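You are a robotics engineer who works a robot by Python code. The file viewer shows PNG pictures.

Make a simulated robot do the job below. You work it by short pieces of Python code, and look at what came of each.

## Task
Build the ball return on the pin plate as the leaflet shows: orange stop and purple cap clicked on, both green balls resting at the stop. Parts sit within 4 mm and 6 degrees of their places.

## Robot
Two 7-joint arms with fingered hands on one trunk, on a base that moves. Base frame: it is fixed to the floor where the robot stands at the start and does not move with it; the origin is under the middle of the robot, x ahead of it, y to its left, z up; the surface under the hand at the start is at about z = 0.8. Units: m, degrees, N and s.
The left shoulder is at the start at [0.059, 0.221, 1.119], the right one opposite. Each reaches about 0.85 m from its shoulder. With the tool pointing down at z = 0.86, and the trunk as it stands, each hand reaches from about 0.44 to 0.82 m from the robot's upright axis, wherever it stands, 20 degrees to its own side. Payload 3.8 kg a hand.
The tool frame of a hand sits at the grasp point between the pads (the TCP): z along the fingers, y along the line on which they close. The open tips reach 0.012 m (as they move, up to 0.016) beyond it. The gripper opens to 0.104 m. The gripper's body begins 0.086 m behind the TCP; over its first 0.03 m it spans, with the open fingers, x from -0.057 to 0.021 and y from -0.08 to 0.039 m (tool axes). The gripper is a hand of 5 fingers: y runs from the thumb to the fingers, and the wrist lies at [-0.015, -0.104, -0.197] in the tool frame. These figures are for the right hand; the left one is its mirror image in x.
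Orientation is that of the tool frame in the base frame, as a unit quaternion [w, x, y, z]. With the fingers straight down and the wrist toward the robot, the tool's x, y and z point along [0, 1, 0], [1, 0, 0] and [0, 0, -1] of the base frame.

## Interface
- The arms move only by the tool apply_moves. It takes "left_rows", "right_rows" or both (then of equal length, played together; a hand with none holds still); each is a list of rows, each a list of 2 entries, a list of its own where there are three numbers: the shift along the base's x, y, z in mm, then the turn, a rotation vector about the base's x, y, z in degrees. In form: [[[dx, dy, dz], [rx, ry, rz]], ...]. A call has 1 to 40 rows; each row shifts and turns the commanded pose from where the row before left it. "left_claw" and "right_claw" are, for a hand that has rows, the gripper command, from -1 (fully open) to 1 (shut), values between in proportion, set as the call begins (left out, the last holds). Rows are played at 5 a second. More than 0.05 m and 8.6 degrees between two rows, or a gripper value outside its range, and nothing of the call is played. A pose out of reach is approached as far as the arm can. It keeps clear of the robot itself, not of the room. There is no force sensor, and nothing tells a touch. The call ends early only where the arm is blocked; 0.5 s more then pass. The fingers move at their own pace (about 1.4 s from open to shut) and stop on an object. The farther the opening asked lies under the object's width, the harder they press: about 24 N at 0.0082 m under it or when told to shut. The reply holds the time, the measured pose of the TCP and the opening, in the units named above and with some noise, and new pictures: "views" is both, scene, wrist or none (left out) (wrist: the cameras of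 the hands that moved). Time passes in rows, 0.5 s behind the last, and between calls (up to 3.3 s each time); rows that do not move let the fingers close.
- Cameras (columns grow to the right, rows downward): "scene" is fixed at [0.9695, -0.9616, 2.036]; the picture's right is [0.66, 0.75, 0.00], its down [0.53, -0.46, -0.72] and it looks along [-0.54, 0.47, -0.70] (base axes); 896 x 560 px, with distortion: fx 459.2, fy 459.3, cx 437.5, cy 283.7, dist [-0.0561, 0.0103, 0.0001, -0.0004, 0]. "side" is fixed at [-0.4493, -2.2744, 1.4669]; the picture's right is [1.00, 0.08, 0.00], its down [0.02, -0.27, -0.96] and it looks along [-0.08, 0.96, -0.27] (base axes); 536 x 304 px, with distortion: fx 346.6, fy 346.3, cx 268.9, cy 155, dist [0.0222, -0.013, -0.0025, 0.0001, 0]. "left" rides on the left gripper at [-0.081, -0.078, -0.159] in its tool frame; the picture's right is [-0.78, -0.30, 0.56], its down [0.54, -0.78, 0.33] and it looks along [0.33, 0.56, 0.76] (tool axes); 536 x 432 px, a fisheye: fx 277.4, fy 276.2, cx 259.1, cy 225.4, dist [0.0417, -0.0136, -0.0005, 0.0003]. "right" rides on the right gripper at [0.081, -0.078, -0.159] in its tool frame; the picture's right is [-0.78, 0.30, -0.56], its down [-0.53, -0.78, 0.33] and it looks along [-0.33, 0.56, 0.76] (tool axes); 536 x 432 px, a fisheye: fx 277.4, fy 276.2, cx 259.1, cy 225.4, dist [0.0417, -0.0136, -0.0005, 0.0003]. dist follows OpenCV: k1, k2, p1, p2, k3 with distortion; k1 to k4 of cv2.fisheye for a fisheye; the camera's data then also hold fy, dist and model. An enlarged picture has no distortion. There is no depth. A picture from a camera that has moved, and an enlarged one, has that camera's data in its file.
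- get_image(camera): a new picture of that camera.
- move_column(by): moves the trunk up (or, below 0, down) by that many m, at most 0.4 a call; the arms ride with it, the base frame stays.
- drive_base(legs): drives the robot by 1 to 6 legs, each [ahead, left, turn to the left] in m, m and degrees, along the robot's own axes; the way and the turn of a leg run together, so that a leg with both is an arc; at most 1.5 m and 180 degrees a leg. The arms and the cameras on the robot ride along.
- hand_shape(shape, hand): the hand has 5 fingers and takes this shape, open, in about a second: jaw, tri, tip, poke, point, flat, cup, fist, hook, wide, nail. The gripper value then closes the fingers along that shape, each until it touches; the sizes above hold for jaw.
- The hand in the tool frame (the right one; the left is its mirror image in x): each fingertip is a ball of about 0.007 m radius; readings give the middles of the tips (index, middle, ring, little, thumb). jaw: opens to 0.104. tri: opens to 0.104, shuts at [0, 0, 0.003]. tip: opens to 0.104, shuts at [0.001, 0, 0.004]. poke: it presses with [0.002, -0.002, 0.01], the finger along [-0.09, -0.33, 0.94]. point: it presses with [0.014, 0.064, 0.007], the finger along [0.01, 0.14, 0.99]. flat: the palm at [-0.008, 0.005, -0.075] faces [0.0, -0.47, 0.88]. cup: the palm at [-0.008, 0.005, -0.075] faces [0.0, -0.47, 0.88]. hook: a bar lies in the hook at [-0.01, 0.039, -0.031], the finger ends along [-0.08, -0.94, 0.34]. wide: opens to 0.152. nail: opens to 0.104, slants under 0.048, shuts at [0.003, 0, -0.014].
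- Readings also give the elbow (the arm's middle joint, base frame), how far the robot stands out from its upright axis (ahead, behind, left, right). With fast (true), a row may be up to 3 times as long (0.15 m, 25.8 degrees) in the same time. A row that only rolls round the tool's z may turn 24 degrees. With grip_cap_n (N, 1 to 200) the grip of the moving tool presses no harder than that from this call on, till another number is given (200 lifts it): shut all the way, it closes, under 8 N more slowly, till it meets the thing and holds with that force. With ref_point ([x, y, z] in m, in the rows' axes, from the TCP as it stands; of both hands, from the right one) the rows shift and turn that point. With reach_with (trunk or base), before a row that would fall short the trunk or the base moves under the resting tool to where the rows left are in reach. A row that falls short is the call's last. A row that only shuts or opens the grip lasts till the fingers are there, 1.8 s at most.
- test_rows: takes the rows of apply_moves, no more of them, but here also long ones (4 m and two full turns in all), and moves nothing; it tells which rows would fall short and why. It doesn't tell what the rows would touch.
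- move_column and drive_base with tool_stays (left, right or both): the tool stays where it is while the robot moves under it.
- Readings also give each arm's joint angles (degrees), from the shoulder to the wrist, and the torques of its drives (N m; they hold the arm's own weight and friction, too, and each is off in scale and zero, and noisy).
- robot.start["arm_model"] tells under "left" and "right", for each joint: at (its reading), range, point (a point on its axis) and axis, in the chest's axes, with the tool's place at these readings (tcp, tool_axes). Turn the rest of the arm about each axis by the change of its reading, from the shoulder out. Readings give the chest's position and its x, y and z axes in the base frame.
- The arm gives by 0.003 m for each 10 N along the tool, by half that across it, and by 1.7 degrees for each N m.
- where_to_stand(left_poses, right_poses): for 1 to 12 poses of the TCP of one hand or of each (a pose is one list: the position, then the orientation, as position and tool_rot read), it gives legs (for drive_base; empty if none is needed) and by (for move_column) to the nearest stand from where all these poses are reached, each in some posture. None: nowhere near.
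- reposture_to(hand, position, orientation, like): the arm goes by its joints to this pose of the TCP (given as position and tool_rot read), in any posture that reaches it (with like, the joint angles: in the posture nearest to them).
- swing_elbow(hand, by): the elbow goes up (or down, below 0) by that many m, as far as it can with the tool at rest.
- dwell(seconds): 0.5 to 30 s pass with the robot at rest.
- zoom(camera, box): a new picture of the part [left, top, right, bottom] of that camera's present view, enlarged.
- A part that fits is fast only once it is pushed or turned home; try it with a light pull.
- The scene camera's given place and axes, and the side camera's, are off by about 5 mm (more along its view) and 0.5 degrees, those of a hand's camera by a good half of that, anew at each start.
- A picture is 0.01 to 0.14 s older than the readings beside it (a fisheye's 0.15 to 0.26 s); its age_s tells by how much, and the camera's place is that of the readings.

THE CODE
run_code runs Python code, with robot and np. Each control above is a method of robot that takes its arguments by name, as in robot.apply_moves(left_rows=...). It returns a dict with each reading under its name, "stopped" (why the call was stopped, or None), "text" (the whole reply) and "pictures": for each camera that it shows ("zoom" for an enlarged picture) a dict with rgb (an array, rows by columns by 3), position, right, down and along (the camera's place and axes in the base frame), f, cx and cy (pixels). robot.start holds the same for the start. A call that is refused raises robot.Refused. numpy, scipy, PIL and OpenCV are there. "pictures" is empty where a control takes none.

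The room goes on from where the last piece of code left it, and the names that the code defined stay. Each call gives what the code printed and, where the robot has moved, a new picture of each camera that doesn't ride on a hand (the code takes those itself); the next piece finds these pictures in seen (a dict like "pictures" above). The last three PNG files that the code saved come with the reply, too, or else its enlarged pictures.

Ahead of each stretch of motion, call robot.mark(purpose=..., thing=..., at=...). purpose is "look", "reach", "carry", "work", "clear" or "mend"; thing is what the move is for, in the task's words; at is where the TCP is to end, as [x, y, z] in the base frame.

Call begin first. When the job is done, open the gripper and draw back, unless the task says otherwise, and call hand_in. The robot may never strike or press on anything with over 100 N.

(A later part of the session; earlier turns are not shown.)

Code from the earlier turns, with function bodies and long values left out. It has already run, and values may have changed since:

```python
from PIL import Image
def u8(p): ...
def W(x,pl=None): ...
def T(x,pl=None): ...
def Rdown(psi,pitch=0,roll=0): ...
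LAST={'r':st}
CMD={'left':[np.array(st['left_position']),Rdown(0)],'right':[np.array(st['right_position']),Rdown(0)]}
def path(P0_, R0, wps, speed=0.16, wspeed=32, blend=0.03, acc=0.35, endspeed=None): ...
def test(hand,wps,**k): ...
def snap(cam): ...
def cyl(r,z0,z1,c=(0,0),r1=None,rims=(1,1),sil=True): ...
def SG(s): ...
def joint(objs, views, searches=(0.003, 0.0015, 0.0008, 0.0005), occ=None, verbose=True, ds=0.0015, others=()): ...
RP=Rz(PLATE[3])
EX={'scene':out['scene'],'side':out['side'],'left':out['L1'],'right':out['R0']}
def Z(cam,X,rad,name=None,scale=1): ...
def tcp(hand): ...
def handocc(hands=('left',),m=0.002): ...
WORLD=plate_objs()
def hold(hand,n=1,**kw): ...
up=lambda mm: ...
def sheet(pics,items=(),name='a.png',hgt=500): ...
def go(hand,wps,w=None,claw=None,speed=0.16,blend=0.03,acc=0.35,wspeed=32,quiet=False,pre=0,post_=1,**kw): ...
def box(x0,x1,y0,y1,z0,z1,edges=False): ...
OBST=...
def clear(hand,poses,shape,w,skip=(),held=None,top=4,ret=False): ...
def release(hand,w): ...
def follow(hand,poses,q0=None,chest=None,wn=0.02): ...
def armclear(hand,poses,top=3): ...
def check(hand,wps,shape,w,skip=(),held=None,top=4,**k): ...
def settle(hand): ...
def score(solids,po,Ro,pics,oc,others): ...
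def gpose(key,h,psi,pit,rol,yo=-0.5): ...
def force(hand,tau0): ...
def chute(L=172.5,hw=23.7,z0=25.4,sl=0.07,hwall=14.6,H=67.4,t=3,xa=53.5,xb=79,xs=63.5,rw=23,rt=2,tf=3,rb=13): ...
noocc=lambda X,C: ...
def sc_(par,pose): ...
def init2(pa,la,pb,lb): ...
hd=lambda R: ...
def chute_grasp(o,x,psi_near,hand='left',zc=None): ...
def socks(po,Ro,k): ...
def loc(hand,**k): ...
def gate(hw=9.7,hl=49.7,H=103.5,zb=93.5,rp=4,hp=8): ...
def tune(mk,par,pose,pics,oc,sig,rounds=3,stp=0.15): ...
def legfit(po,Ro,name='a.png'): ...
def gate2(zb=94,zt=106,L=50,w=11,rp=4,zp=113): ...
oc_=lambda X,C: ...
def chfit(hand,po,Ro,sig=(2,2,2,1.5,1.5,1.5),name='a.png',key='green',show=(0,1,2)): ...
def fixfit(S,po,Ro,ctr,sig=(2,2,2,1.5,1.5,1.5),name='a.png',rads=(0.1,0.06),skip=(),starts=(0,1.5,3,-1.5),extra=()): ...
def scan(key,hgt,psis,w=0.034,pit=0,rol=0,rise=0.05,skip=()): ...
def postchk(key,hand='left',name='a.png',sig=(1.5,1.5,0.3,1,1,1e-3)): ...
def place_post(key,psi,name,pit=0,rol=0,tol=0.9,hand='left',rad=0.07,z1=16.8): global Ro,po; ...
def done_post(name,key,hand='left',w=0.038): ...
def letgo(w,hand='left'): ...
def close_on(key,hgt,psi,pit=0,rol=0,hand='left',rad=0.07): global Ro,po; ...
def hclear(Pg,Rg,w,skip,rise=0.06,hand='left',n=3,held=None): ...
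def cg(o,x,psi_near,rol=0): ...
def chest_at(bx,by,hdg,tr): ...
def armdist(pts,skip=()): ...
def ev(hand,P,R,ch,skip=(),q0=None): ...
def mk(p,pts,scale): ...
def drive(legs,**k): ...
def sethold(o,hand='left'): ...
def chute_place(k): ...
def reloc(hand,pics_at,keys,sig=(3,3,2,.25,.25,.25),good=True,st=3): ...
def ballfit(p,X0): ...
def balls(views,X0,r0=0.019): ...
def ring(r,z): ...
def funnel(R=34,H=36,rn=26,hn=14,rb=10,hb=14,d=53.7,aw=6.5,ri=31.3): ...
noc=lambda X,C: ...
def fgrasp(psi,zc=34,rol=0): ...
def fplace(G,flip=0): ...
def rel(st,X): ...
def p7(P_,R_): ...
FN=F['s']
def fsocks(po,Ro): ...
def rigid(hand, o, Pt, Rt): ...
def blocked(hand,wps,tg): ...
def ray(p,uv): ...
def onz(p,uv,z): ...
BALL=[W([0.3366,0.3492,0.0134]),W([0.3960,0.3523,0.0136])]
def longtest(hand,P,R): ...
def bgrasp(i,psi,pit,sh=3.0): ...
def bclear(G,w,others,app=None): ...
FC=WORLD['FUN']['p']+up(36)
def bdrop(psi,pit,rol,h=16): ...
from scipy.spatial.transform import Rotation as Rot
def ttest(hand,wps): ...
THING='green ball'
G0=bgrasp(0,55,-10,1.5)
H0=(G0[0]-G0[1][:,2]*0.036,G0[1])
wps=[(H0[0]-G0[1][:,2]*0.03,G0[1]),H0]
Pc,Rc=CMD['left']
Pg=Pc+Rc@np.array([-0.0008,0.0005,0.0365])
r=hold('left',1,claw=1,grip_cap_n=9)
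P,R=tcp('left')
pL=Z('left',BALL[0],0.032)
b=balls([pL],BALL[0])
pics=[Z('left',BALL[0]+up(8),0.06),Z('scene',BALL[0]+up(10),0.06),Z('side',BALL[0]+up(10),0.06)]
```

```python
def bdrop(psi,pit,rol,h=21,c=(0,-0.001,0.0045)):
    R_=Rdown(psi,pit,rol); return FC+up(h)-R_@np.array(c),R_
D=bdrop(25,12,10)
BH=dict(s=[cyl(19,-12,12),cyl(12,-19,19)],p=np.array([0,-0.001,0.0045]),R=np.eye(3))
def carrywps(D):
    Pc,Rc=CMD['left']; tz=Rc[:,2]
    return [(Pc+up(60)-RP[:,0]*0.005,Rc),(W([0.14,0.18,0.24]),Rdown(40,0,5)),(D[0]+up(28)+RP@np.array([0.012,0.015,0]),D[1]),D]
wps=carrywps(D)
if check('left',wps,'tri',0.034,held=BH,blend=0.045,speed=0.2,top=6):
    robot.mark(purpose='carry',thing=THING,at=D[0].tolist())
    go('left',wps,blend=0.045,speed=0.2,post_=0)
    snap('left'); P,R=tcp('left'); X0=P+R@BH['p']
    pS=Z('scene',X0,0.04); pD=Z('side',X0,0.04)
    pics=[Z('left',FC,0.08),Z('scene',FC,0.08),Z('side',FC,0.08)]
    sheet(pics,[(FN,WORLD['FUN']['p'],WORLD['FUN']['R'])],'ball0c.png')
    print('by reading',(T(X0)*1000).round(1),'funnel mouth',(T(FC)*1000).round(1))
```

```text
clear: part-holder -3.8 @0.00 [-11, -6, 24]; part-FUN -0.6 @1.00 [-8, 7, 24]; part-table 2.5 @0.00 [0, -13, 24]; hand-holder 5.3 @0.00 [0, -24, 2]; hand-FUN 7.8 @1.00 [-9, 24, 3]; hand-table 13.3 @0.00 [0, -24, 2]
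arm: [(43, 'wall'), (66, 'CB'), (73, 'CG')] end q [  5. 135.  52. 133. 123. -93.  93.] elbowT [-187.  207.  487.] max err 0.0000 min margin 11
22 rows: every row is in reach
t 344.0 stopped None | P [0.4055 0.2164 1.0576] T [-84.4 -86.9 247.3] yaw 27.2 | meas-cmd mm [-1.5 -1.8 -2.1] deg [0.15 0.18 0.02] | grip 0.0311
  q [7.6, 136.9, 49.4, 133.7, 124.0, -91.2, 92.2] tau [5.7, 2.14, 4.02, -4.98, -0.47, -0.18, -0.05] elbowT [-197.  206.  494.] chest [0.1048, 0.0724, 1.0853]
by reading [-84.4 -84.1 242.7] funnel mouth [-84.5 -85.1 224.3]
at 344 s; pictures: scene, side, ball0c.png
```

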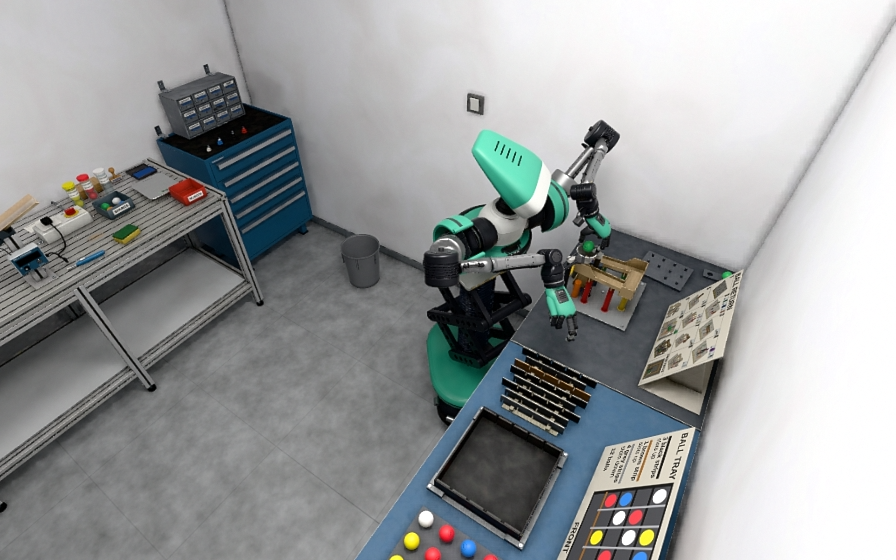

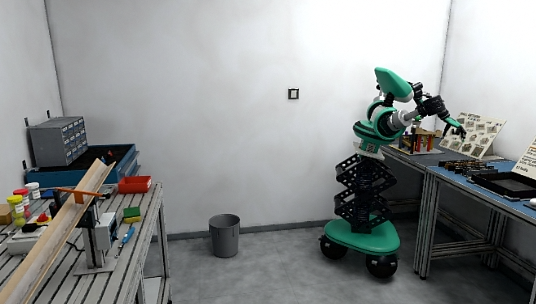

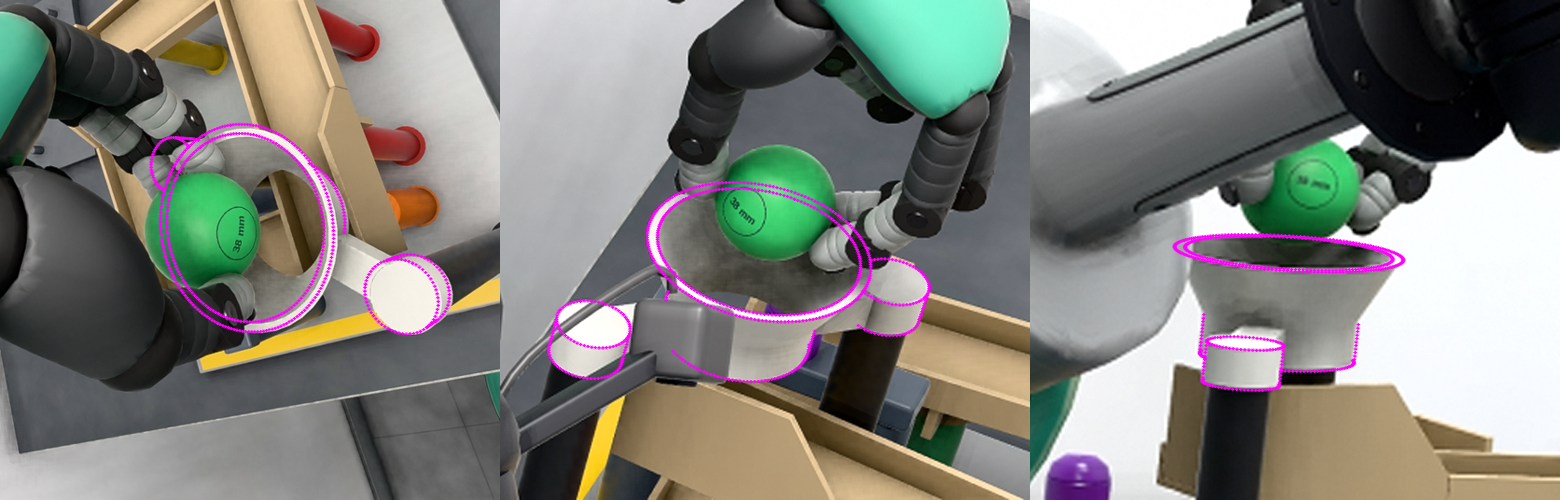

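```python
b=balls([pS,pD],X0); print('off funnel axis',((b-FC)@RP*1000).round(1))
P,R=reloc('left',[(FC,0.08),(W([-0.02,-0.08,0.08]),0.08)],['FUN','CR','R1','R2','STOP'],good=False)
pL=Z('left',X0,0.032); b2=balls([pL,pS,pD],X0); print('off funnel axis',((b2-FC)@RP*1000).round(1))
```

```text
ball T [-83.7 -86.3 246.4] inl [np.float64(0.49), np.float64(0.37)]
off funnel axis [ 0.8 -1.2 22. ]
856 [ 0.7  0.4 -1.8]; 573 [ 3.1 -1.9  4.1]; 460 [-2.3  2.8 -4.3]; 1895 [0.5 0.4 3.4]; 491 [ 0.1 -2.1 -0.8]; 1894 [0.5 0.4 3.4]; 1116 [-3.  -0.6  4.8]; 490 [ 2.9 -1.9 -0.4]; 472 [-2.6 -3.1  0. ]; 
T [-81.43 -85.35 250.91] true-cmd [1.02 0.45 1.45] [ 0.35  0.03 -0.13] true-read [2.5  2.27 3.57]
ball T [-82.7 -83.6 245.8] inl [np.float64(0.88), np.float64(0.21), np.float64(0.42)]
off funnel axis [ 1.8  1.5 21.5]
at 344 s; pictures: 1794_zoom.png, 1795_zoom.png, 1796_zoom.png
```

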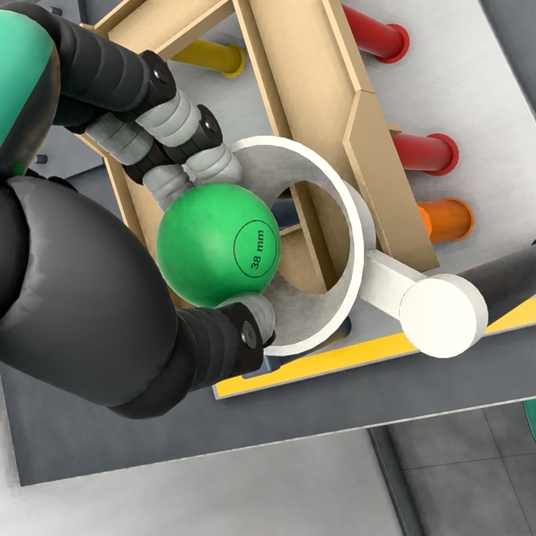

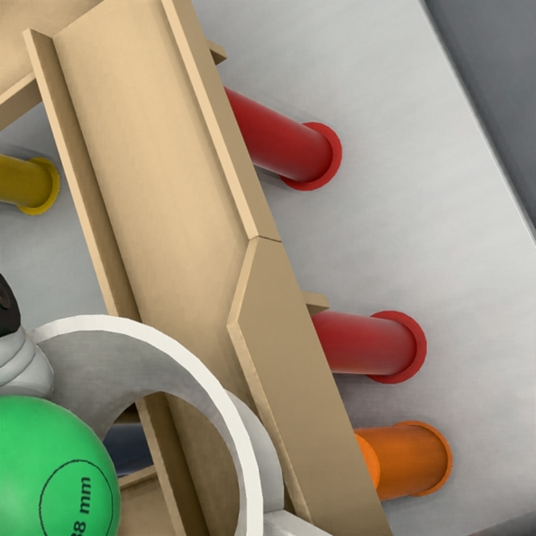

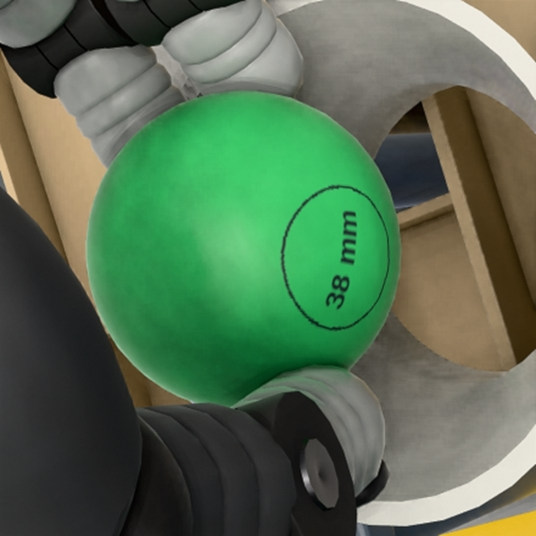

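```python
r=release('left',0.050); print(r['left_grip_width'])
snap('left')
pics=[Z('scene',W([0,0,0.08]),0.22),Z('side',W([0,0,0.1]),0.2)]
sheet(pics,[],'run0.png',hgt=700)
```

```text
0.0494
at 346 s; pictures: scene, side, run0.png
```

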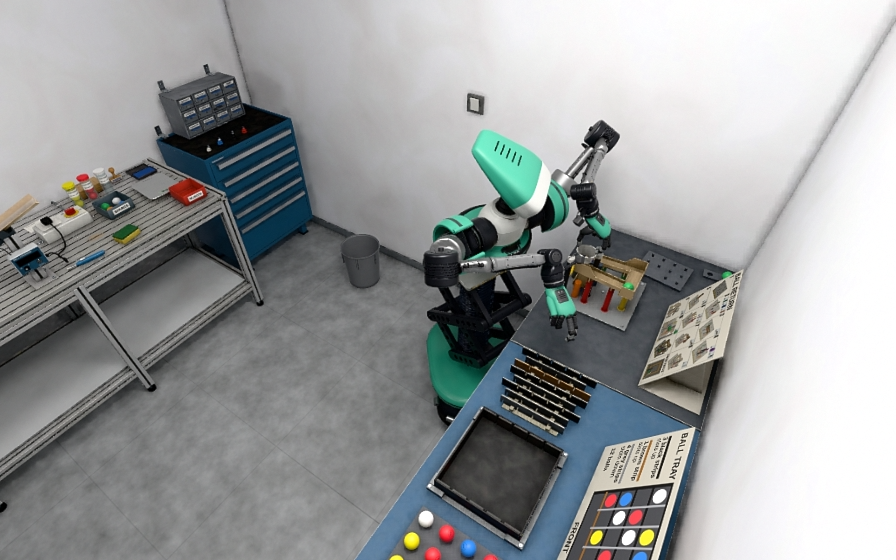

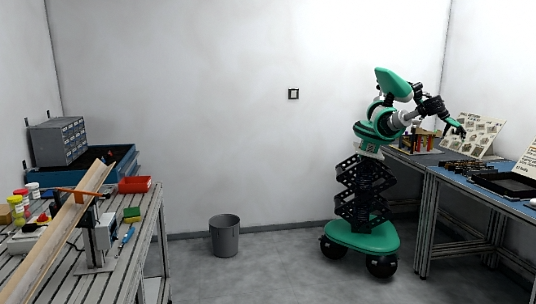

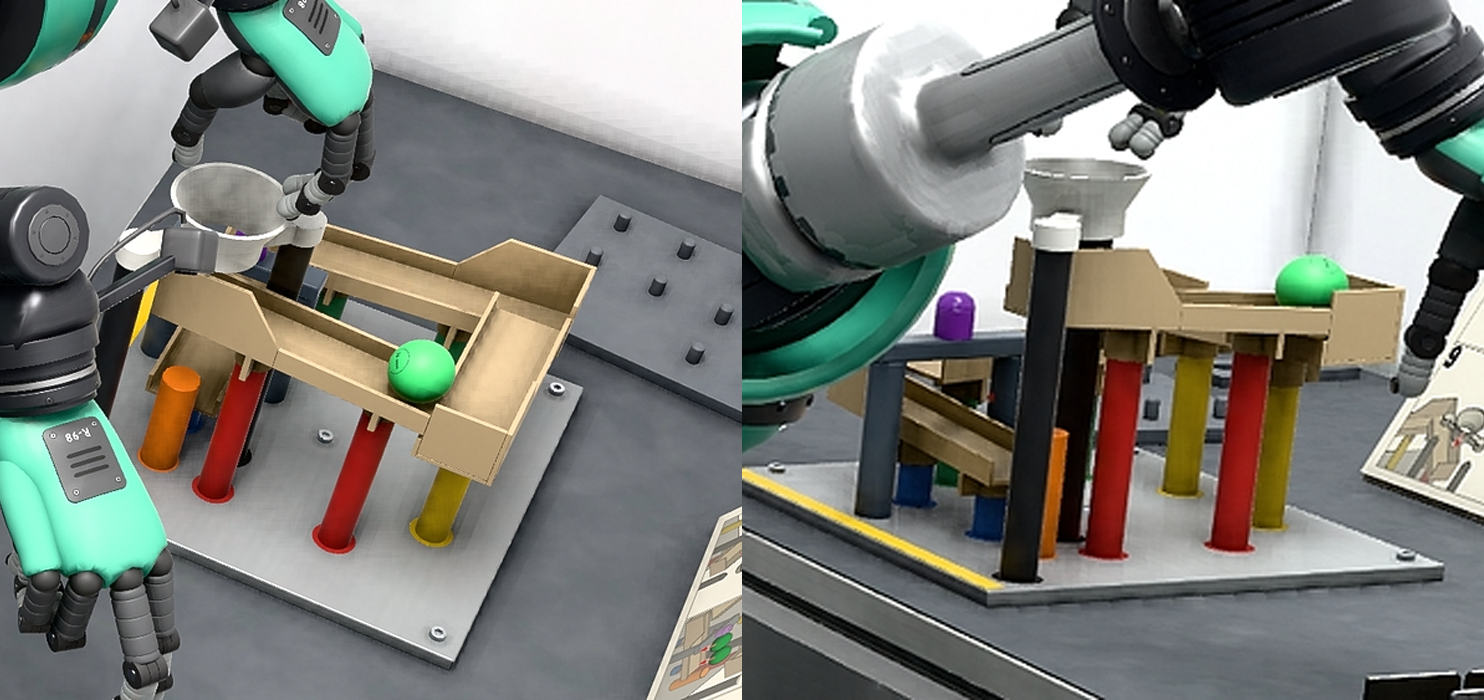

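```python
pics=[Z('scene',W([-0.05,0,0.06]),0.16),Z('side',W([-0.05,0,0.08]),0.15)]
sheet(pics,[],'run0b.png',hgt=700)
EX['left']=np.zeros(6)
G1=bgrasp(1,36,-17,2.5); print(bclear(G1,0.050,(1,)))
H1=(G1[0]-G1[1][:,2]*0.036,G1[1])
Pc,Rc=CMD['left']
wps=[(Pc+up(25)+RP@np.array([0.012,0.015,0]),Rc),(W([0.16,0.18,0.24]),Rdown(32,-4,4)),(H1[0]-G1[1][:,2]*0.05,G1[1]),H1]
check('left',wps+[G1],'tri',0.050,blend=0.045,speed=0.2,top=6)
```

```text
{'b1': 5.2, 'holder': 1.6, 'side': 36, 'front': 5}
clear: hand-holder 1.6 @1.00 [0, -32, 2]; hand-FUN 6.2 @0.00 [-9, 32, 3]; hand-table 9.6 @1.00 [0, -32, 2]; hand-front 15.5 @1.00 [-14, 40, -10]; hand-wall 35.7 @1.00 [51, 16, -38]; hand-K1 40.6 @0.00 [9, 32, 4]
arm: [(36, 'CB'), (43, 'CG'), (44, 'wall')] end q [ 65.  55. -18.  36.  38. -40.  11.] elbowT [-73. 211. 180.] max err 0.0000 min margin 11
22 rows: every row is in reach
at 349 s; pictures: scene, side, run0b.png
```

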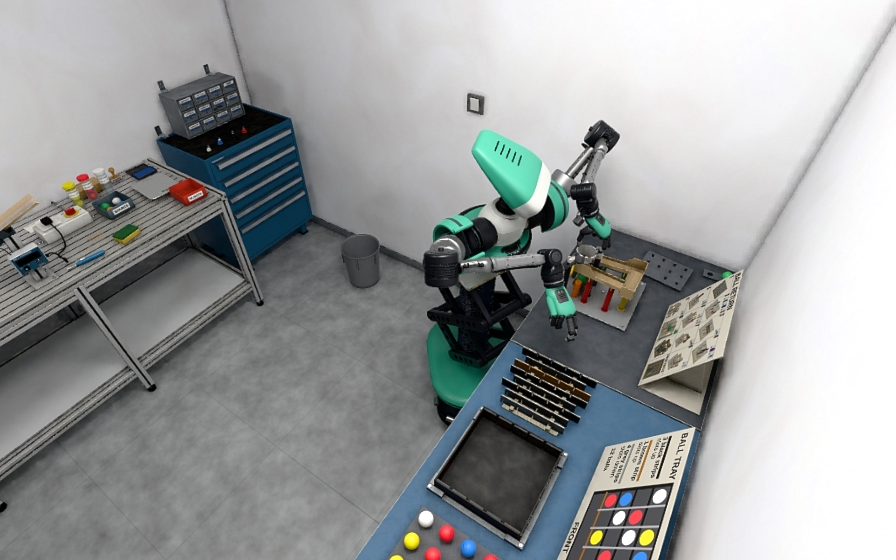

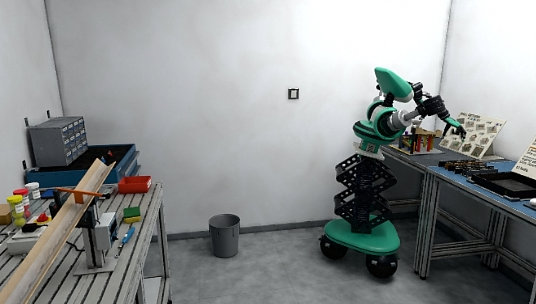

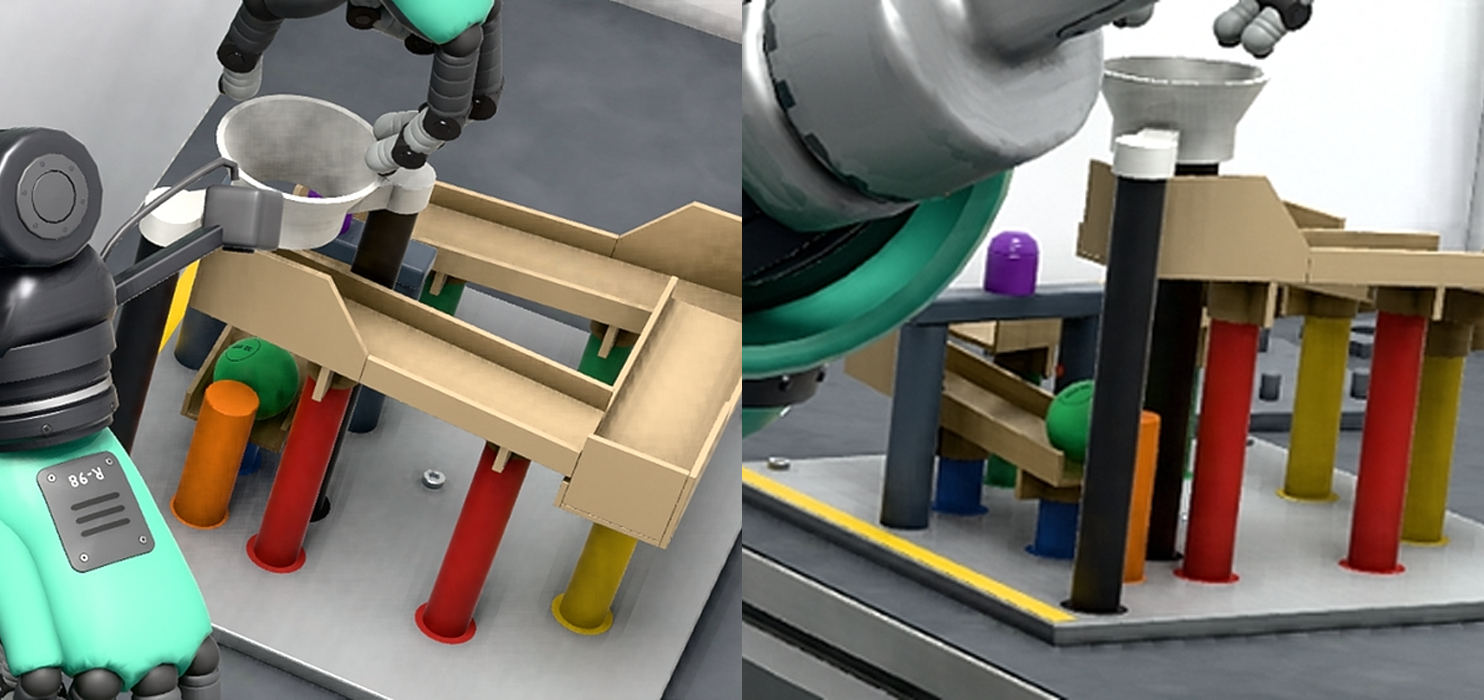

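```python
robot.mark(purpose='reach',thing=THING,at=G1[0].tolist())
go('left',wps,blend=0.045,speed=0.2,post_=0)
snap('left'); P,R=tcp('left'); print('tcp T',(T(P)*1000).round(1),'true-cmd',((P-CMD['left'][0])*1000).round(1))
pL=Z('left',BALL[1],0.032); b=balls([pL],BALL[1])
print('ball in tool',((b-P)@R*1000).round(1),((BALL[1]-P)@R*1000).round(1))
pics=[Z('left',BALL[1]+up(15),0.07),Z('scene',BALL[1]+up(20),0.08),Z('scene',W([-0.08,0.17,0.14]),0.17)]
sheet(pics,[],'ball1.png')
armclear('left',[tuple(CMD['left']),G1])
```

```text
t 353.5 stopped None | P [0.7414 0.7594 0.8623] T [382.2 348.9  52. ] yaw 35.9 | meas-cmd mm [-2.5  0.3 -1.7] deg [-0.16  0.11 -0.12] | grip 0.0495
  q [58.5, 59.1, -14.5, 47.6, 37.3, -46.6, 16.0] tau [11.8, 10.27, 4.7, 5.33, -0.22, 1.03, 0.05] elbowT [-88. 230. 177.] chest [0.1057, 0.0724, 1.0857]
tcp T [383.5 348.   51.4] true-cmd [-1.  -0.2 -2.4]
ball T [395.6 353.2   8. ] inl [np.float64(0.96)]
ball in tool [ 0.5  0.1 45.3] [-0.4  1.7 40. ]
arm: [(35, 'CB'), (41, 'CG'), (80, 'wall')] end q [ 64.  55. -16.  36.  36. -40.  11.] elbowT [-73. 211. 178.] max err 0.0000 min margin 34
at 354 s; pictures: scene, side, ball1.png
```

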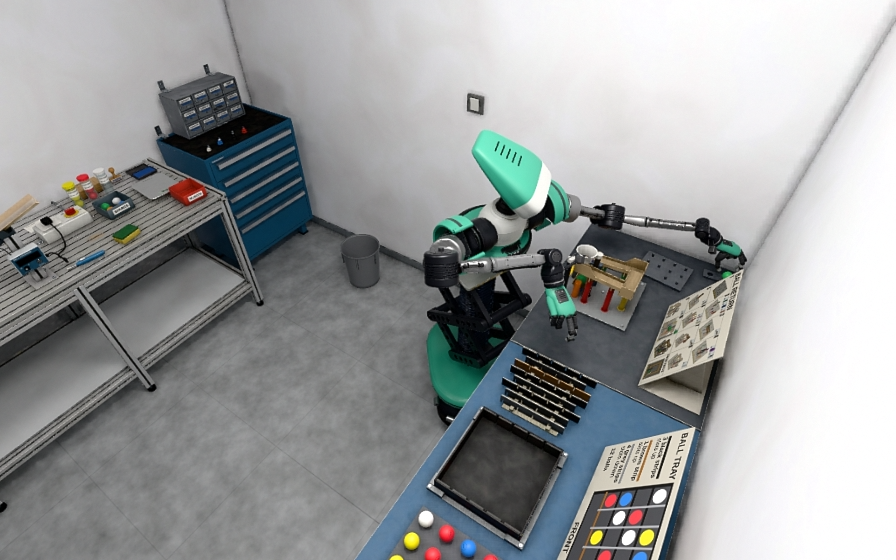

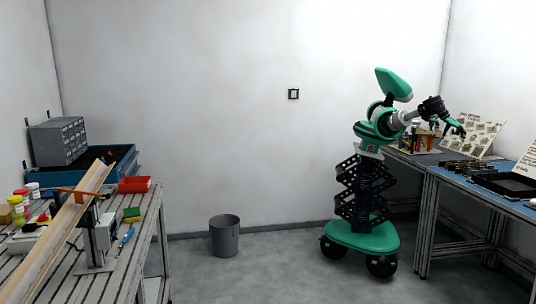

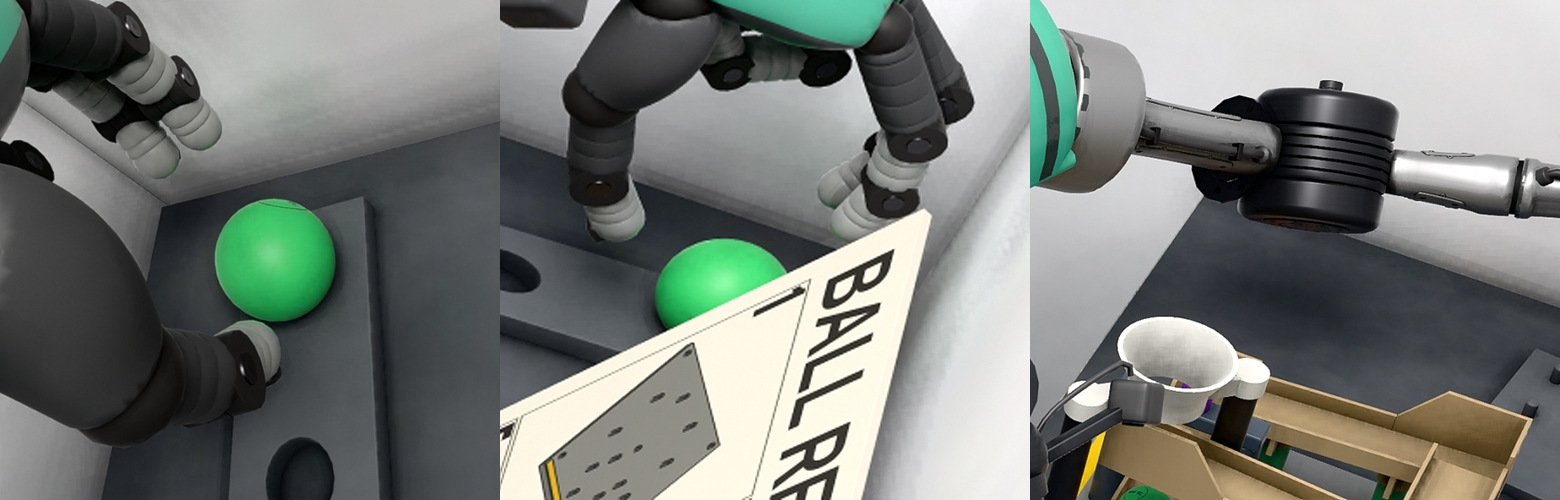

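```python
Pc,Rc=CMD['left']; Pg=Pc+Rc@np.array([0.0,0.0,0.0375])
if test('left',[(Pg,Rc)],speed=0.07,blend=0.002,acc=0.25):
    robot.mark(purpose='reach',thing=THING,at=Pg.tolist())
    go('left',[(Pg,Rc)],speed=0.07,blend=0.002,acc=0.25,post_=0)
    snap('left'); P,R=tcp('left')
    pL=Z('left',BALL[1],0.032); b=balls([pL],BALL[1]); bt=(b-P)@R*1000; print('ball in tool',bt.round(1))
    if abs(bt[0])<4 and abs(bt[1])<4 and bt[2]<10:
        r=hold('left',1,claw=1,grip_cap_n=9); print(r['left_fingertips'])
        snap('left'); P,R=tcp('left')
        pL=Z('left',BALL[1],0.032); b=balls([pL],BALL[1]); print('ball in tool',((b-P)@R*1000).round(1))
    pics=[Z('left',BALL[1]+up(8),0.06),Z('scene',BALL[1]+up(10),0.06)]
    sheet(pics,[],'ball1b.png')
```

```text
5 rows: every row is in reach
t 354.8 stopped None | P [0.7511 0.7646 0.8302] T [392.9 351.4  19.9] yaw 36.0 | meas-cmd mm [-1.7 -0.9  2. ] deg [-0.11 -0.06 -0.03] | grip 0.0498
  q [63.5, 54.6, -15.8, 36.8, 36.6, -40.3, 10.9] tau [9.96, 7.49, 3.31, 4.29, -0.19, 0.72, -0.09] elbowT [-74. 212. 177.] chest [0.1059, 0.0724, 1.0859]
ball T [397.8 353.5  10.7] inl [np.float64(1.0)]
ball in tool [ 0.5 -0.2  8.5]
t 356.3 stopped None | P [0.7504 0.7659 0.8268] T [392.6 352.8  16.5] yaw 36.0 | meas-cmd mm [-2.4  0.4 -1.4] deg [-0.13  0.2   0.04] | grip 0.0334
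  q [63.2, 54.6, -15.9, 36.8, 36.5, -40.1, 11.1] tau [11.19, 8.75, 3.41, 5.36, -0.09, 0.69, -0.02] elbowT [-74. 215. 177.] chest [0.1052, 0.0732, 1.0852]
[[-0.0088, 0.0225, 0.0036], [0.0079, 0.0226, 0.0041], [0.0249, -0.0065, -0.059], [0.0357, -0.008, -0.0647], [-0.0002, -0.0244, 0.0013]]
ball T [397.3 352.6  10.4] inl [np.float64(0.87)]
ball in tool [0.6 0.6 6.2]
at 356 s; pictures: scene, side, ball1b.png
```

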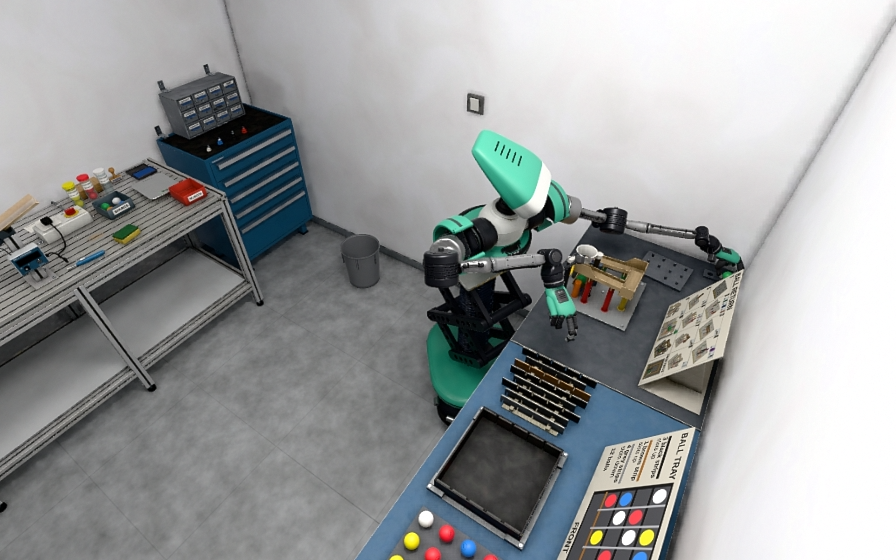

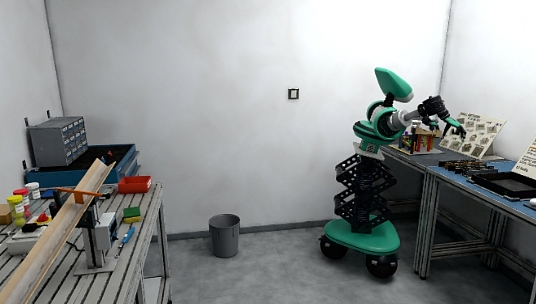

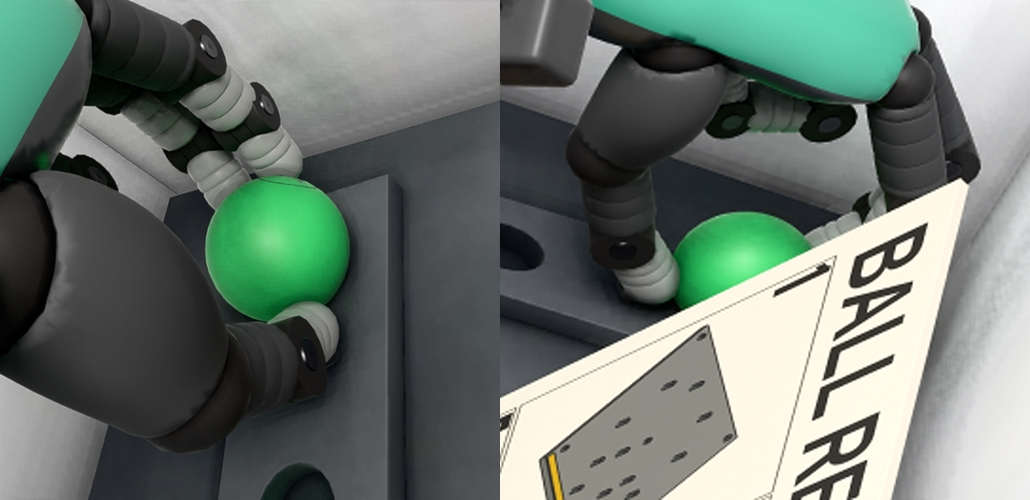

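```python
Pc,Rc=CMD['left']
D=bdrop(25,12,10,21,c=(0,0,0.0055)); D=(D[0]+RP@np.array([-0.0008,0.0005,0]),D[1])
wps=[(Pc+up(60)-RP[:,0]*0.016,Rc),(W([0.16,0.18,0.24]),Rdown(32,-2,5)),(D[0]+up(28)+RP@np.array([0.012,0.015,0]),D[1]),D]
if check('left',wps,'tri',0.034,held=BH,blend=0.045,speed=0.2,top=6):
    robot.mark(purpose='carry',thing=THING,at=D[0].tolist())
    go('left',wps,blend=0.045,speed=0.2,post_=0)
    snap('left'); P,R=tcp('left'); X0=P+R@BH['p']+up(3)
    pS=Z('scene',X0,0.04); pD=Z('side',X0,0.04)
    b=balls([pS,pD],X0); print('off funnel axis',((b-FC)@RP*1000).round(1))
    pics=[Z('left',FC,0.08),Z('scene',FC,0.08),Z('side',FC,0.08)]
    sheet(pics,[(FN,WORLD['FUN']['p'],WORLD['FUN']['R'])],'ball1c.png')
```

```text
clear: part-holder -3.8 @0.00 [-11, -6, 24]; part-FUN 0.5 @1.00 [-8, 7, 24]; part-table 1.6 @0.00 [0, -13, 24]; hand-holder 2.5 @0.00 [0, -24, 2]; hand-FUN 9.0 @1.00 [-9, 24, 3]; hand-table 10.5 @0.00 [0, -24, 2]
arm: [(34, 'CB'), (41, 'CG'), (47, 'wall')] end q [  5. 135.  52. 133. 123. -94.  93.] elbowT [-187.  207.  486.] max err 0.0000 min margin 10
22 rows: every row is in reach
t 361.1 stopped None | P [0.4035 0.218  1.06  ] T [-85.9 -84.8 249.7] yaw 27.3 | meas-cmd mm [-2.   0.  -0.9] deg [0.21 0.26 0.08] | grip 0.0316
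  q [8.4, 137.2, 49.3, 133.5, 124.9, -91.4, 91.8] tau [6.05, 2.03, 3.59, -5.03, -0.55, -0.08, -0.07] elbowT [-200.  204.  493.] chest [0.1053, 0.0731, 1.0855]
ball T [-86.1 -85.4 246.6] inl [np.float64(0.48), np.float64(0.37)]
off funnel axis [-1.5 -0.3 22.3]
at 361 s; pictures: scene, side, ball1c.png
```

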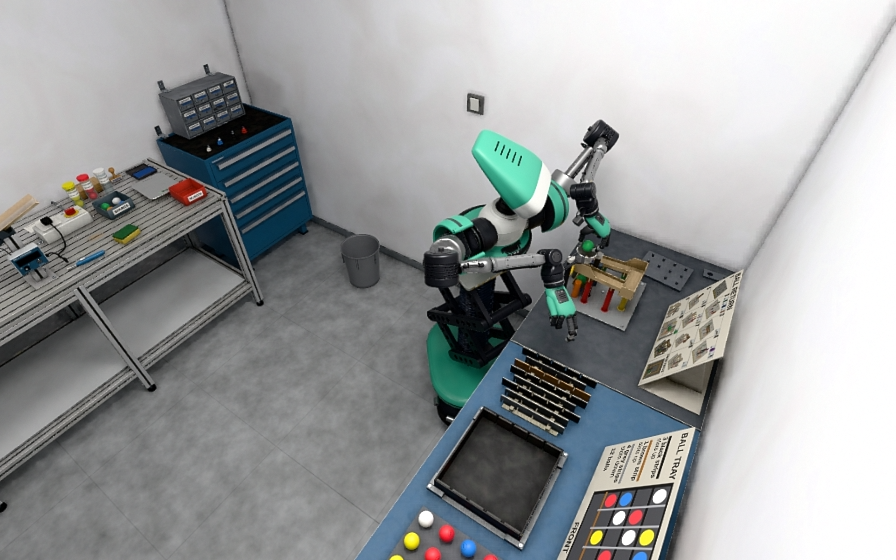

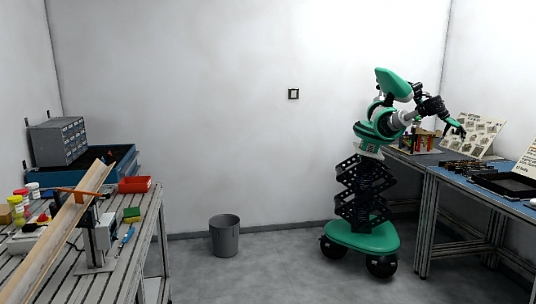

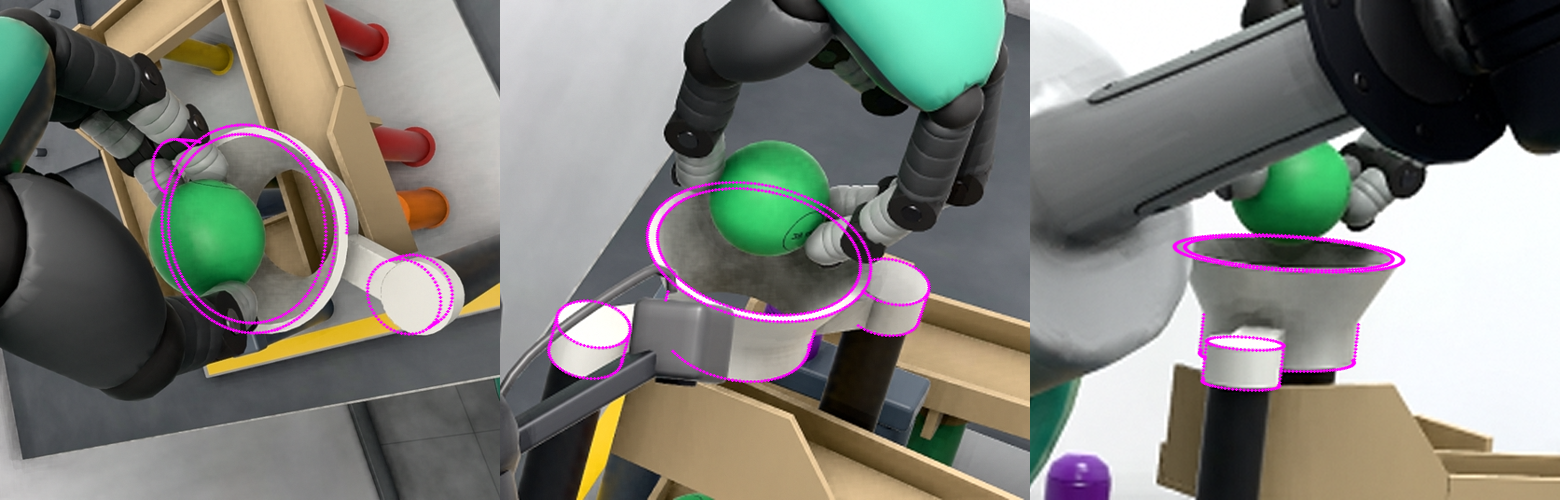

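```python
Pc,Rc=CMD['left']
wps=[(Pc+up(28)+RP@np.array([0.012,0.015,0]),Rc),(W([0.02,0.10,0.29]),Rdown(25,4,5)),(W([0.07,0.25,0.24]),Rdown(25,0,0))]
ok=check('left',wps,'tri',0.050,blend=0.04,speed=0.2,top=4)
if ok:
    r=release('left',0.050); print(r['left_grip_width'])
    robot.mark(purpose='clear',thing=THING,at=wps[-1][0].tolist())
    go('left',wps,blend=0.04,speed=0.2,post_=0)
    pics=[Z('scene',W([-0.0,0,0.08]),0.2),Z('side',W([-0.0,0,0.1]),0.18)]
    sheet(pics,[],'run1.png',hgt=700)
```

```text
clear: hand-FUN 7.4 @0.00 [-9, 32, 3]; hand-K1 41.8 @0.00 [9, 32, 4]; hand-CR 53.2 @0.00 [-9, 32, 3]; hand-K2 55.6 @0.00 [0, -32, 2]
arm: [(28, 'wall'), (187, 'FUN'), (210, 'CB')] end q [ 85. 124. -49. 118.  93. -75.  30.] elbowT [-335.  332.  330.] max err 0.0000 min margin 11
13 rows: every row is in reach
0.0492
t 366.3 stopped None | P [0.4641 0.5834 1.0487] T [ 68.4 251.9 238.4] yaw 25.2 | meas-cmd mm [-2.   1.4 -1.6] deg [-0.16 -0.04  0.16] | grip 0.0493
  q [85.8, 124.5, -50.1, 118.1, 93.0, -75.1, 30.2] tau [1.57, 3.69, 7.32, -1.56, -0.4, 0.76, 0.0] elbowT [-337.  331.  329.] chest [0.1052, 0.0734, 1.0855]
at 366 s; pictures: scene, side, run1.png
```

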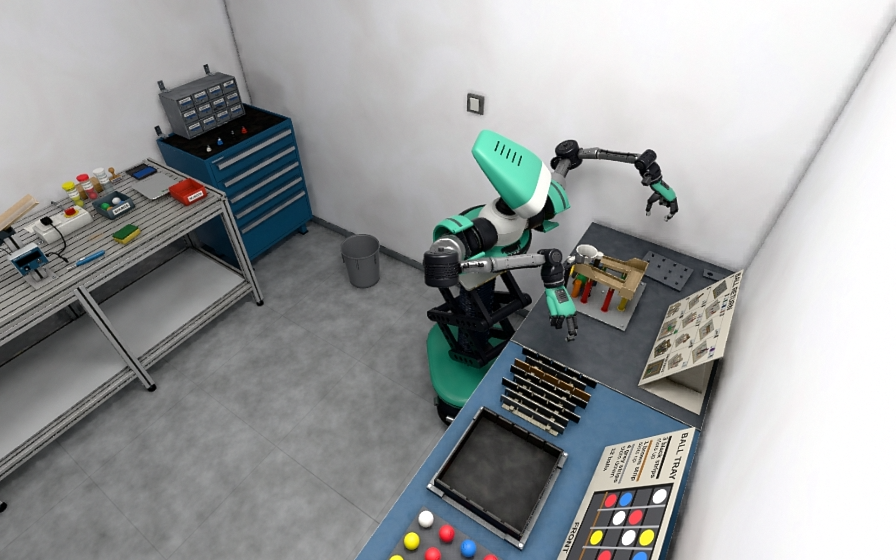

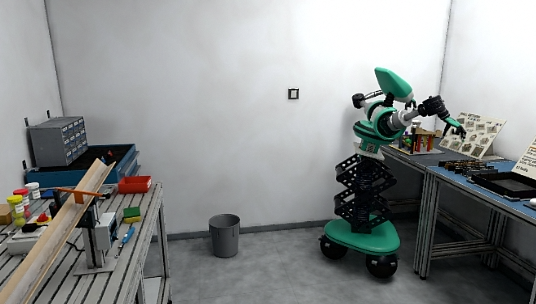

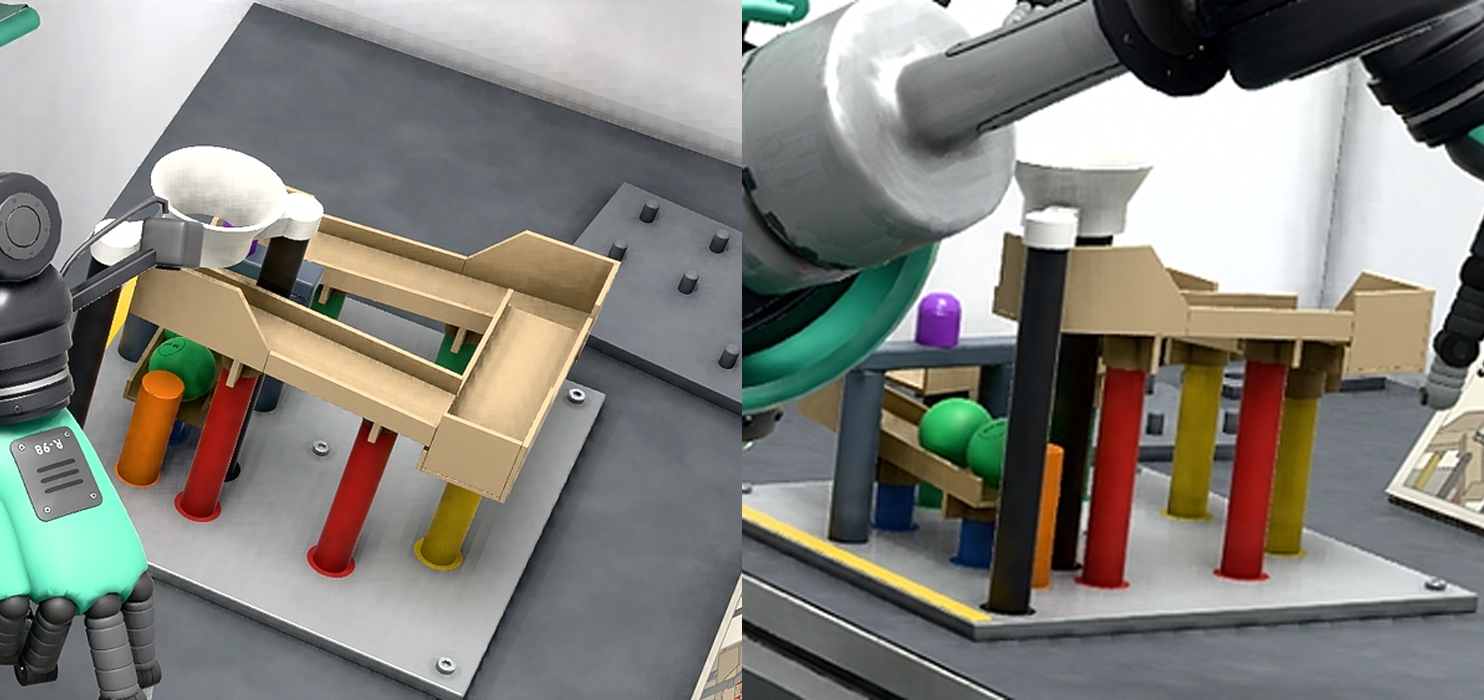

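```python
Xb=W([-0.085,-0.03,0.058])
pS=Z('scene',Xb,0.09); pD=Z('side',Xb,0.08)
sheet([pS,pD],[],'final_balls.png',hgt=700)
snap('left'); snap('right')
# all parts against scene + side
oc=handocc(('left','right'))
views=[Z('scene',W([-0.06,-0.05,0.1]),0.13),Z('scene',W([0.06,-0.03,0.08]),0.13),Z('scene',W([0.0,0.07,0.07]),0.13),Z('side',W([-0.07,-0.03,0.1]),0.13),Z('side',W([0.04,-0.03,0.08]),0.13)]
V={p['cam']+str(i):dict(pics=[p]) for i,p in enumerate(views)}
for k in ['G1','G2','B1','B2','STOP','CB','GATE','CAP','CG','R1','R2','Y1','Y2','CY','CR','K1','K2','FUN']:
    o_=WORLD[k]; others=[(x['s'],x['p'],x['R']) for kk,x in WORLD.items() if not x.get('flat') and kk!=k]
    try:
        o=joint({'c':dict(s=o_['s'],p=o_['p'],R=o_['R'],sig=(2,2,2,1.5,1.5,1.5))},V,occ=oc,searches=(0.002,0.001,0.0006),others=others,verbose=False)['c']
        print(k,(T(o[0])*1000).round(1),'shift',((o[0]-o_['p'])@RP*1000).round(1),'rot',np.degrees(Rot.from_matrix(o[1]@o_['R'].T).as_rotvec()).round(1),'%.0f/%d'%score(o_['s'],*o,views,oc,others))
    except Exception as e: print(k,'fail',e)
items=[(x['s'],x['p'],x['R']) for kk,x in WORLD.items() if not x.get('flat')]
pics=[Z('scene',W([0,0,0.09]),0.19),Z('side',W([0,0,0.11]),0.18)]
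sheet(pics,items,'final_over.png',hgt=750)
pL=Z('scene',W([0.30,-0.2,0.1]),0.25); Image.fromarray(u8(pL)).save('final_leaf.png')
```

```text
G1 [45.4 85.9 -0.6] shift [ 0.4  0.9 -0.6] rot [ 0.1 -0.1  0. ] 87/123
G2 [-35.3  83.3   0.1] shift [-0.3 -1.7  0.1] rot [ 0.1 -0.3  0. ] 62/95
B1 [-84.6 -35.3  -0.5] shift [ 0.4 -0.3 -0.5] rot [ 0.   0.1 -0. ] 63/125
B2 [-84.7  44.6  -0.7] shift [ 0.3 -0.4 -0.7] rot [-0. -0. -0.] 55/130
STOP [-85.  -77.6   0.5] shift [-0.  -0.1  0.5] rot [ 0.4  0.2 -0. ] 551/654
CB [-85.7 109.5  25.2] shift [-0.9 -0.   0.6] rot [0.  0.2 0.3] 850/1937
GATE [-85.7  21.8  -0.2] shift [-0.1  0.5 -0.2] rot [-0.3  0.4  0.1] 403/535
CAP [-85.4  21.2 106.6] shift [ 0.1 -0.6  0.6] rot [ 0.1  0.1 -0. ] 101/198
CG [109.1  84.9  55.3] shift [-0.1 -0.3  0.3] rot [ 0. -0.  0.] 2238/3195
R1 [ 34.9 -84.5  -0.2] shift [ 0.2  0.8 -1. ] rot [0.8 0.1 0.2] 471/879
R2 [-45.2 -84.6  -0.1] shift [-0.1  0.7 -1. ] rot [0.4 0.3 0. ] 634/872
Y1 [ 84.9 -45.3   0.1] shift [-0.1  0.2 -0.8] rot [-0.1  0.1 -0. ] 275/448
Y2 [84.9 35.1  0.5] shift [ 0.2 -0.  -0.2] rot [-0. -0.  0.] 181/288
CY [  85.3 -109.5   85.6] shift [ 0.4 -0.2  0.2] rot [-0.   0.   0.3] 2226/3642
CR [-109.1  -85.6  115.5] shift [-0.3 -0.2  0.3] rot [-0.1  0.3  0.3] 2289/3594
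K1 [-48.1 -47.6  -0.5] shift [-0.9 -0.7 -0.7] rot [-0.3  0.1 -0. ] 293/515
K2 [-123.7 -123.3    0.2] shift [-0.9 -0.5  0.3] rot [ 0.4  0.5 -0. ] 354/732
FUN [-84.6 -85.2 188.4] shift [-0.1 -0.1  0. ] rot [-0.   0.1  0. ] 1071/2360
at 366 s; pictures: final_balls.png, final_over.png, final_leaf.png
```

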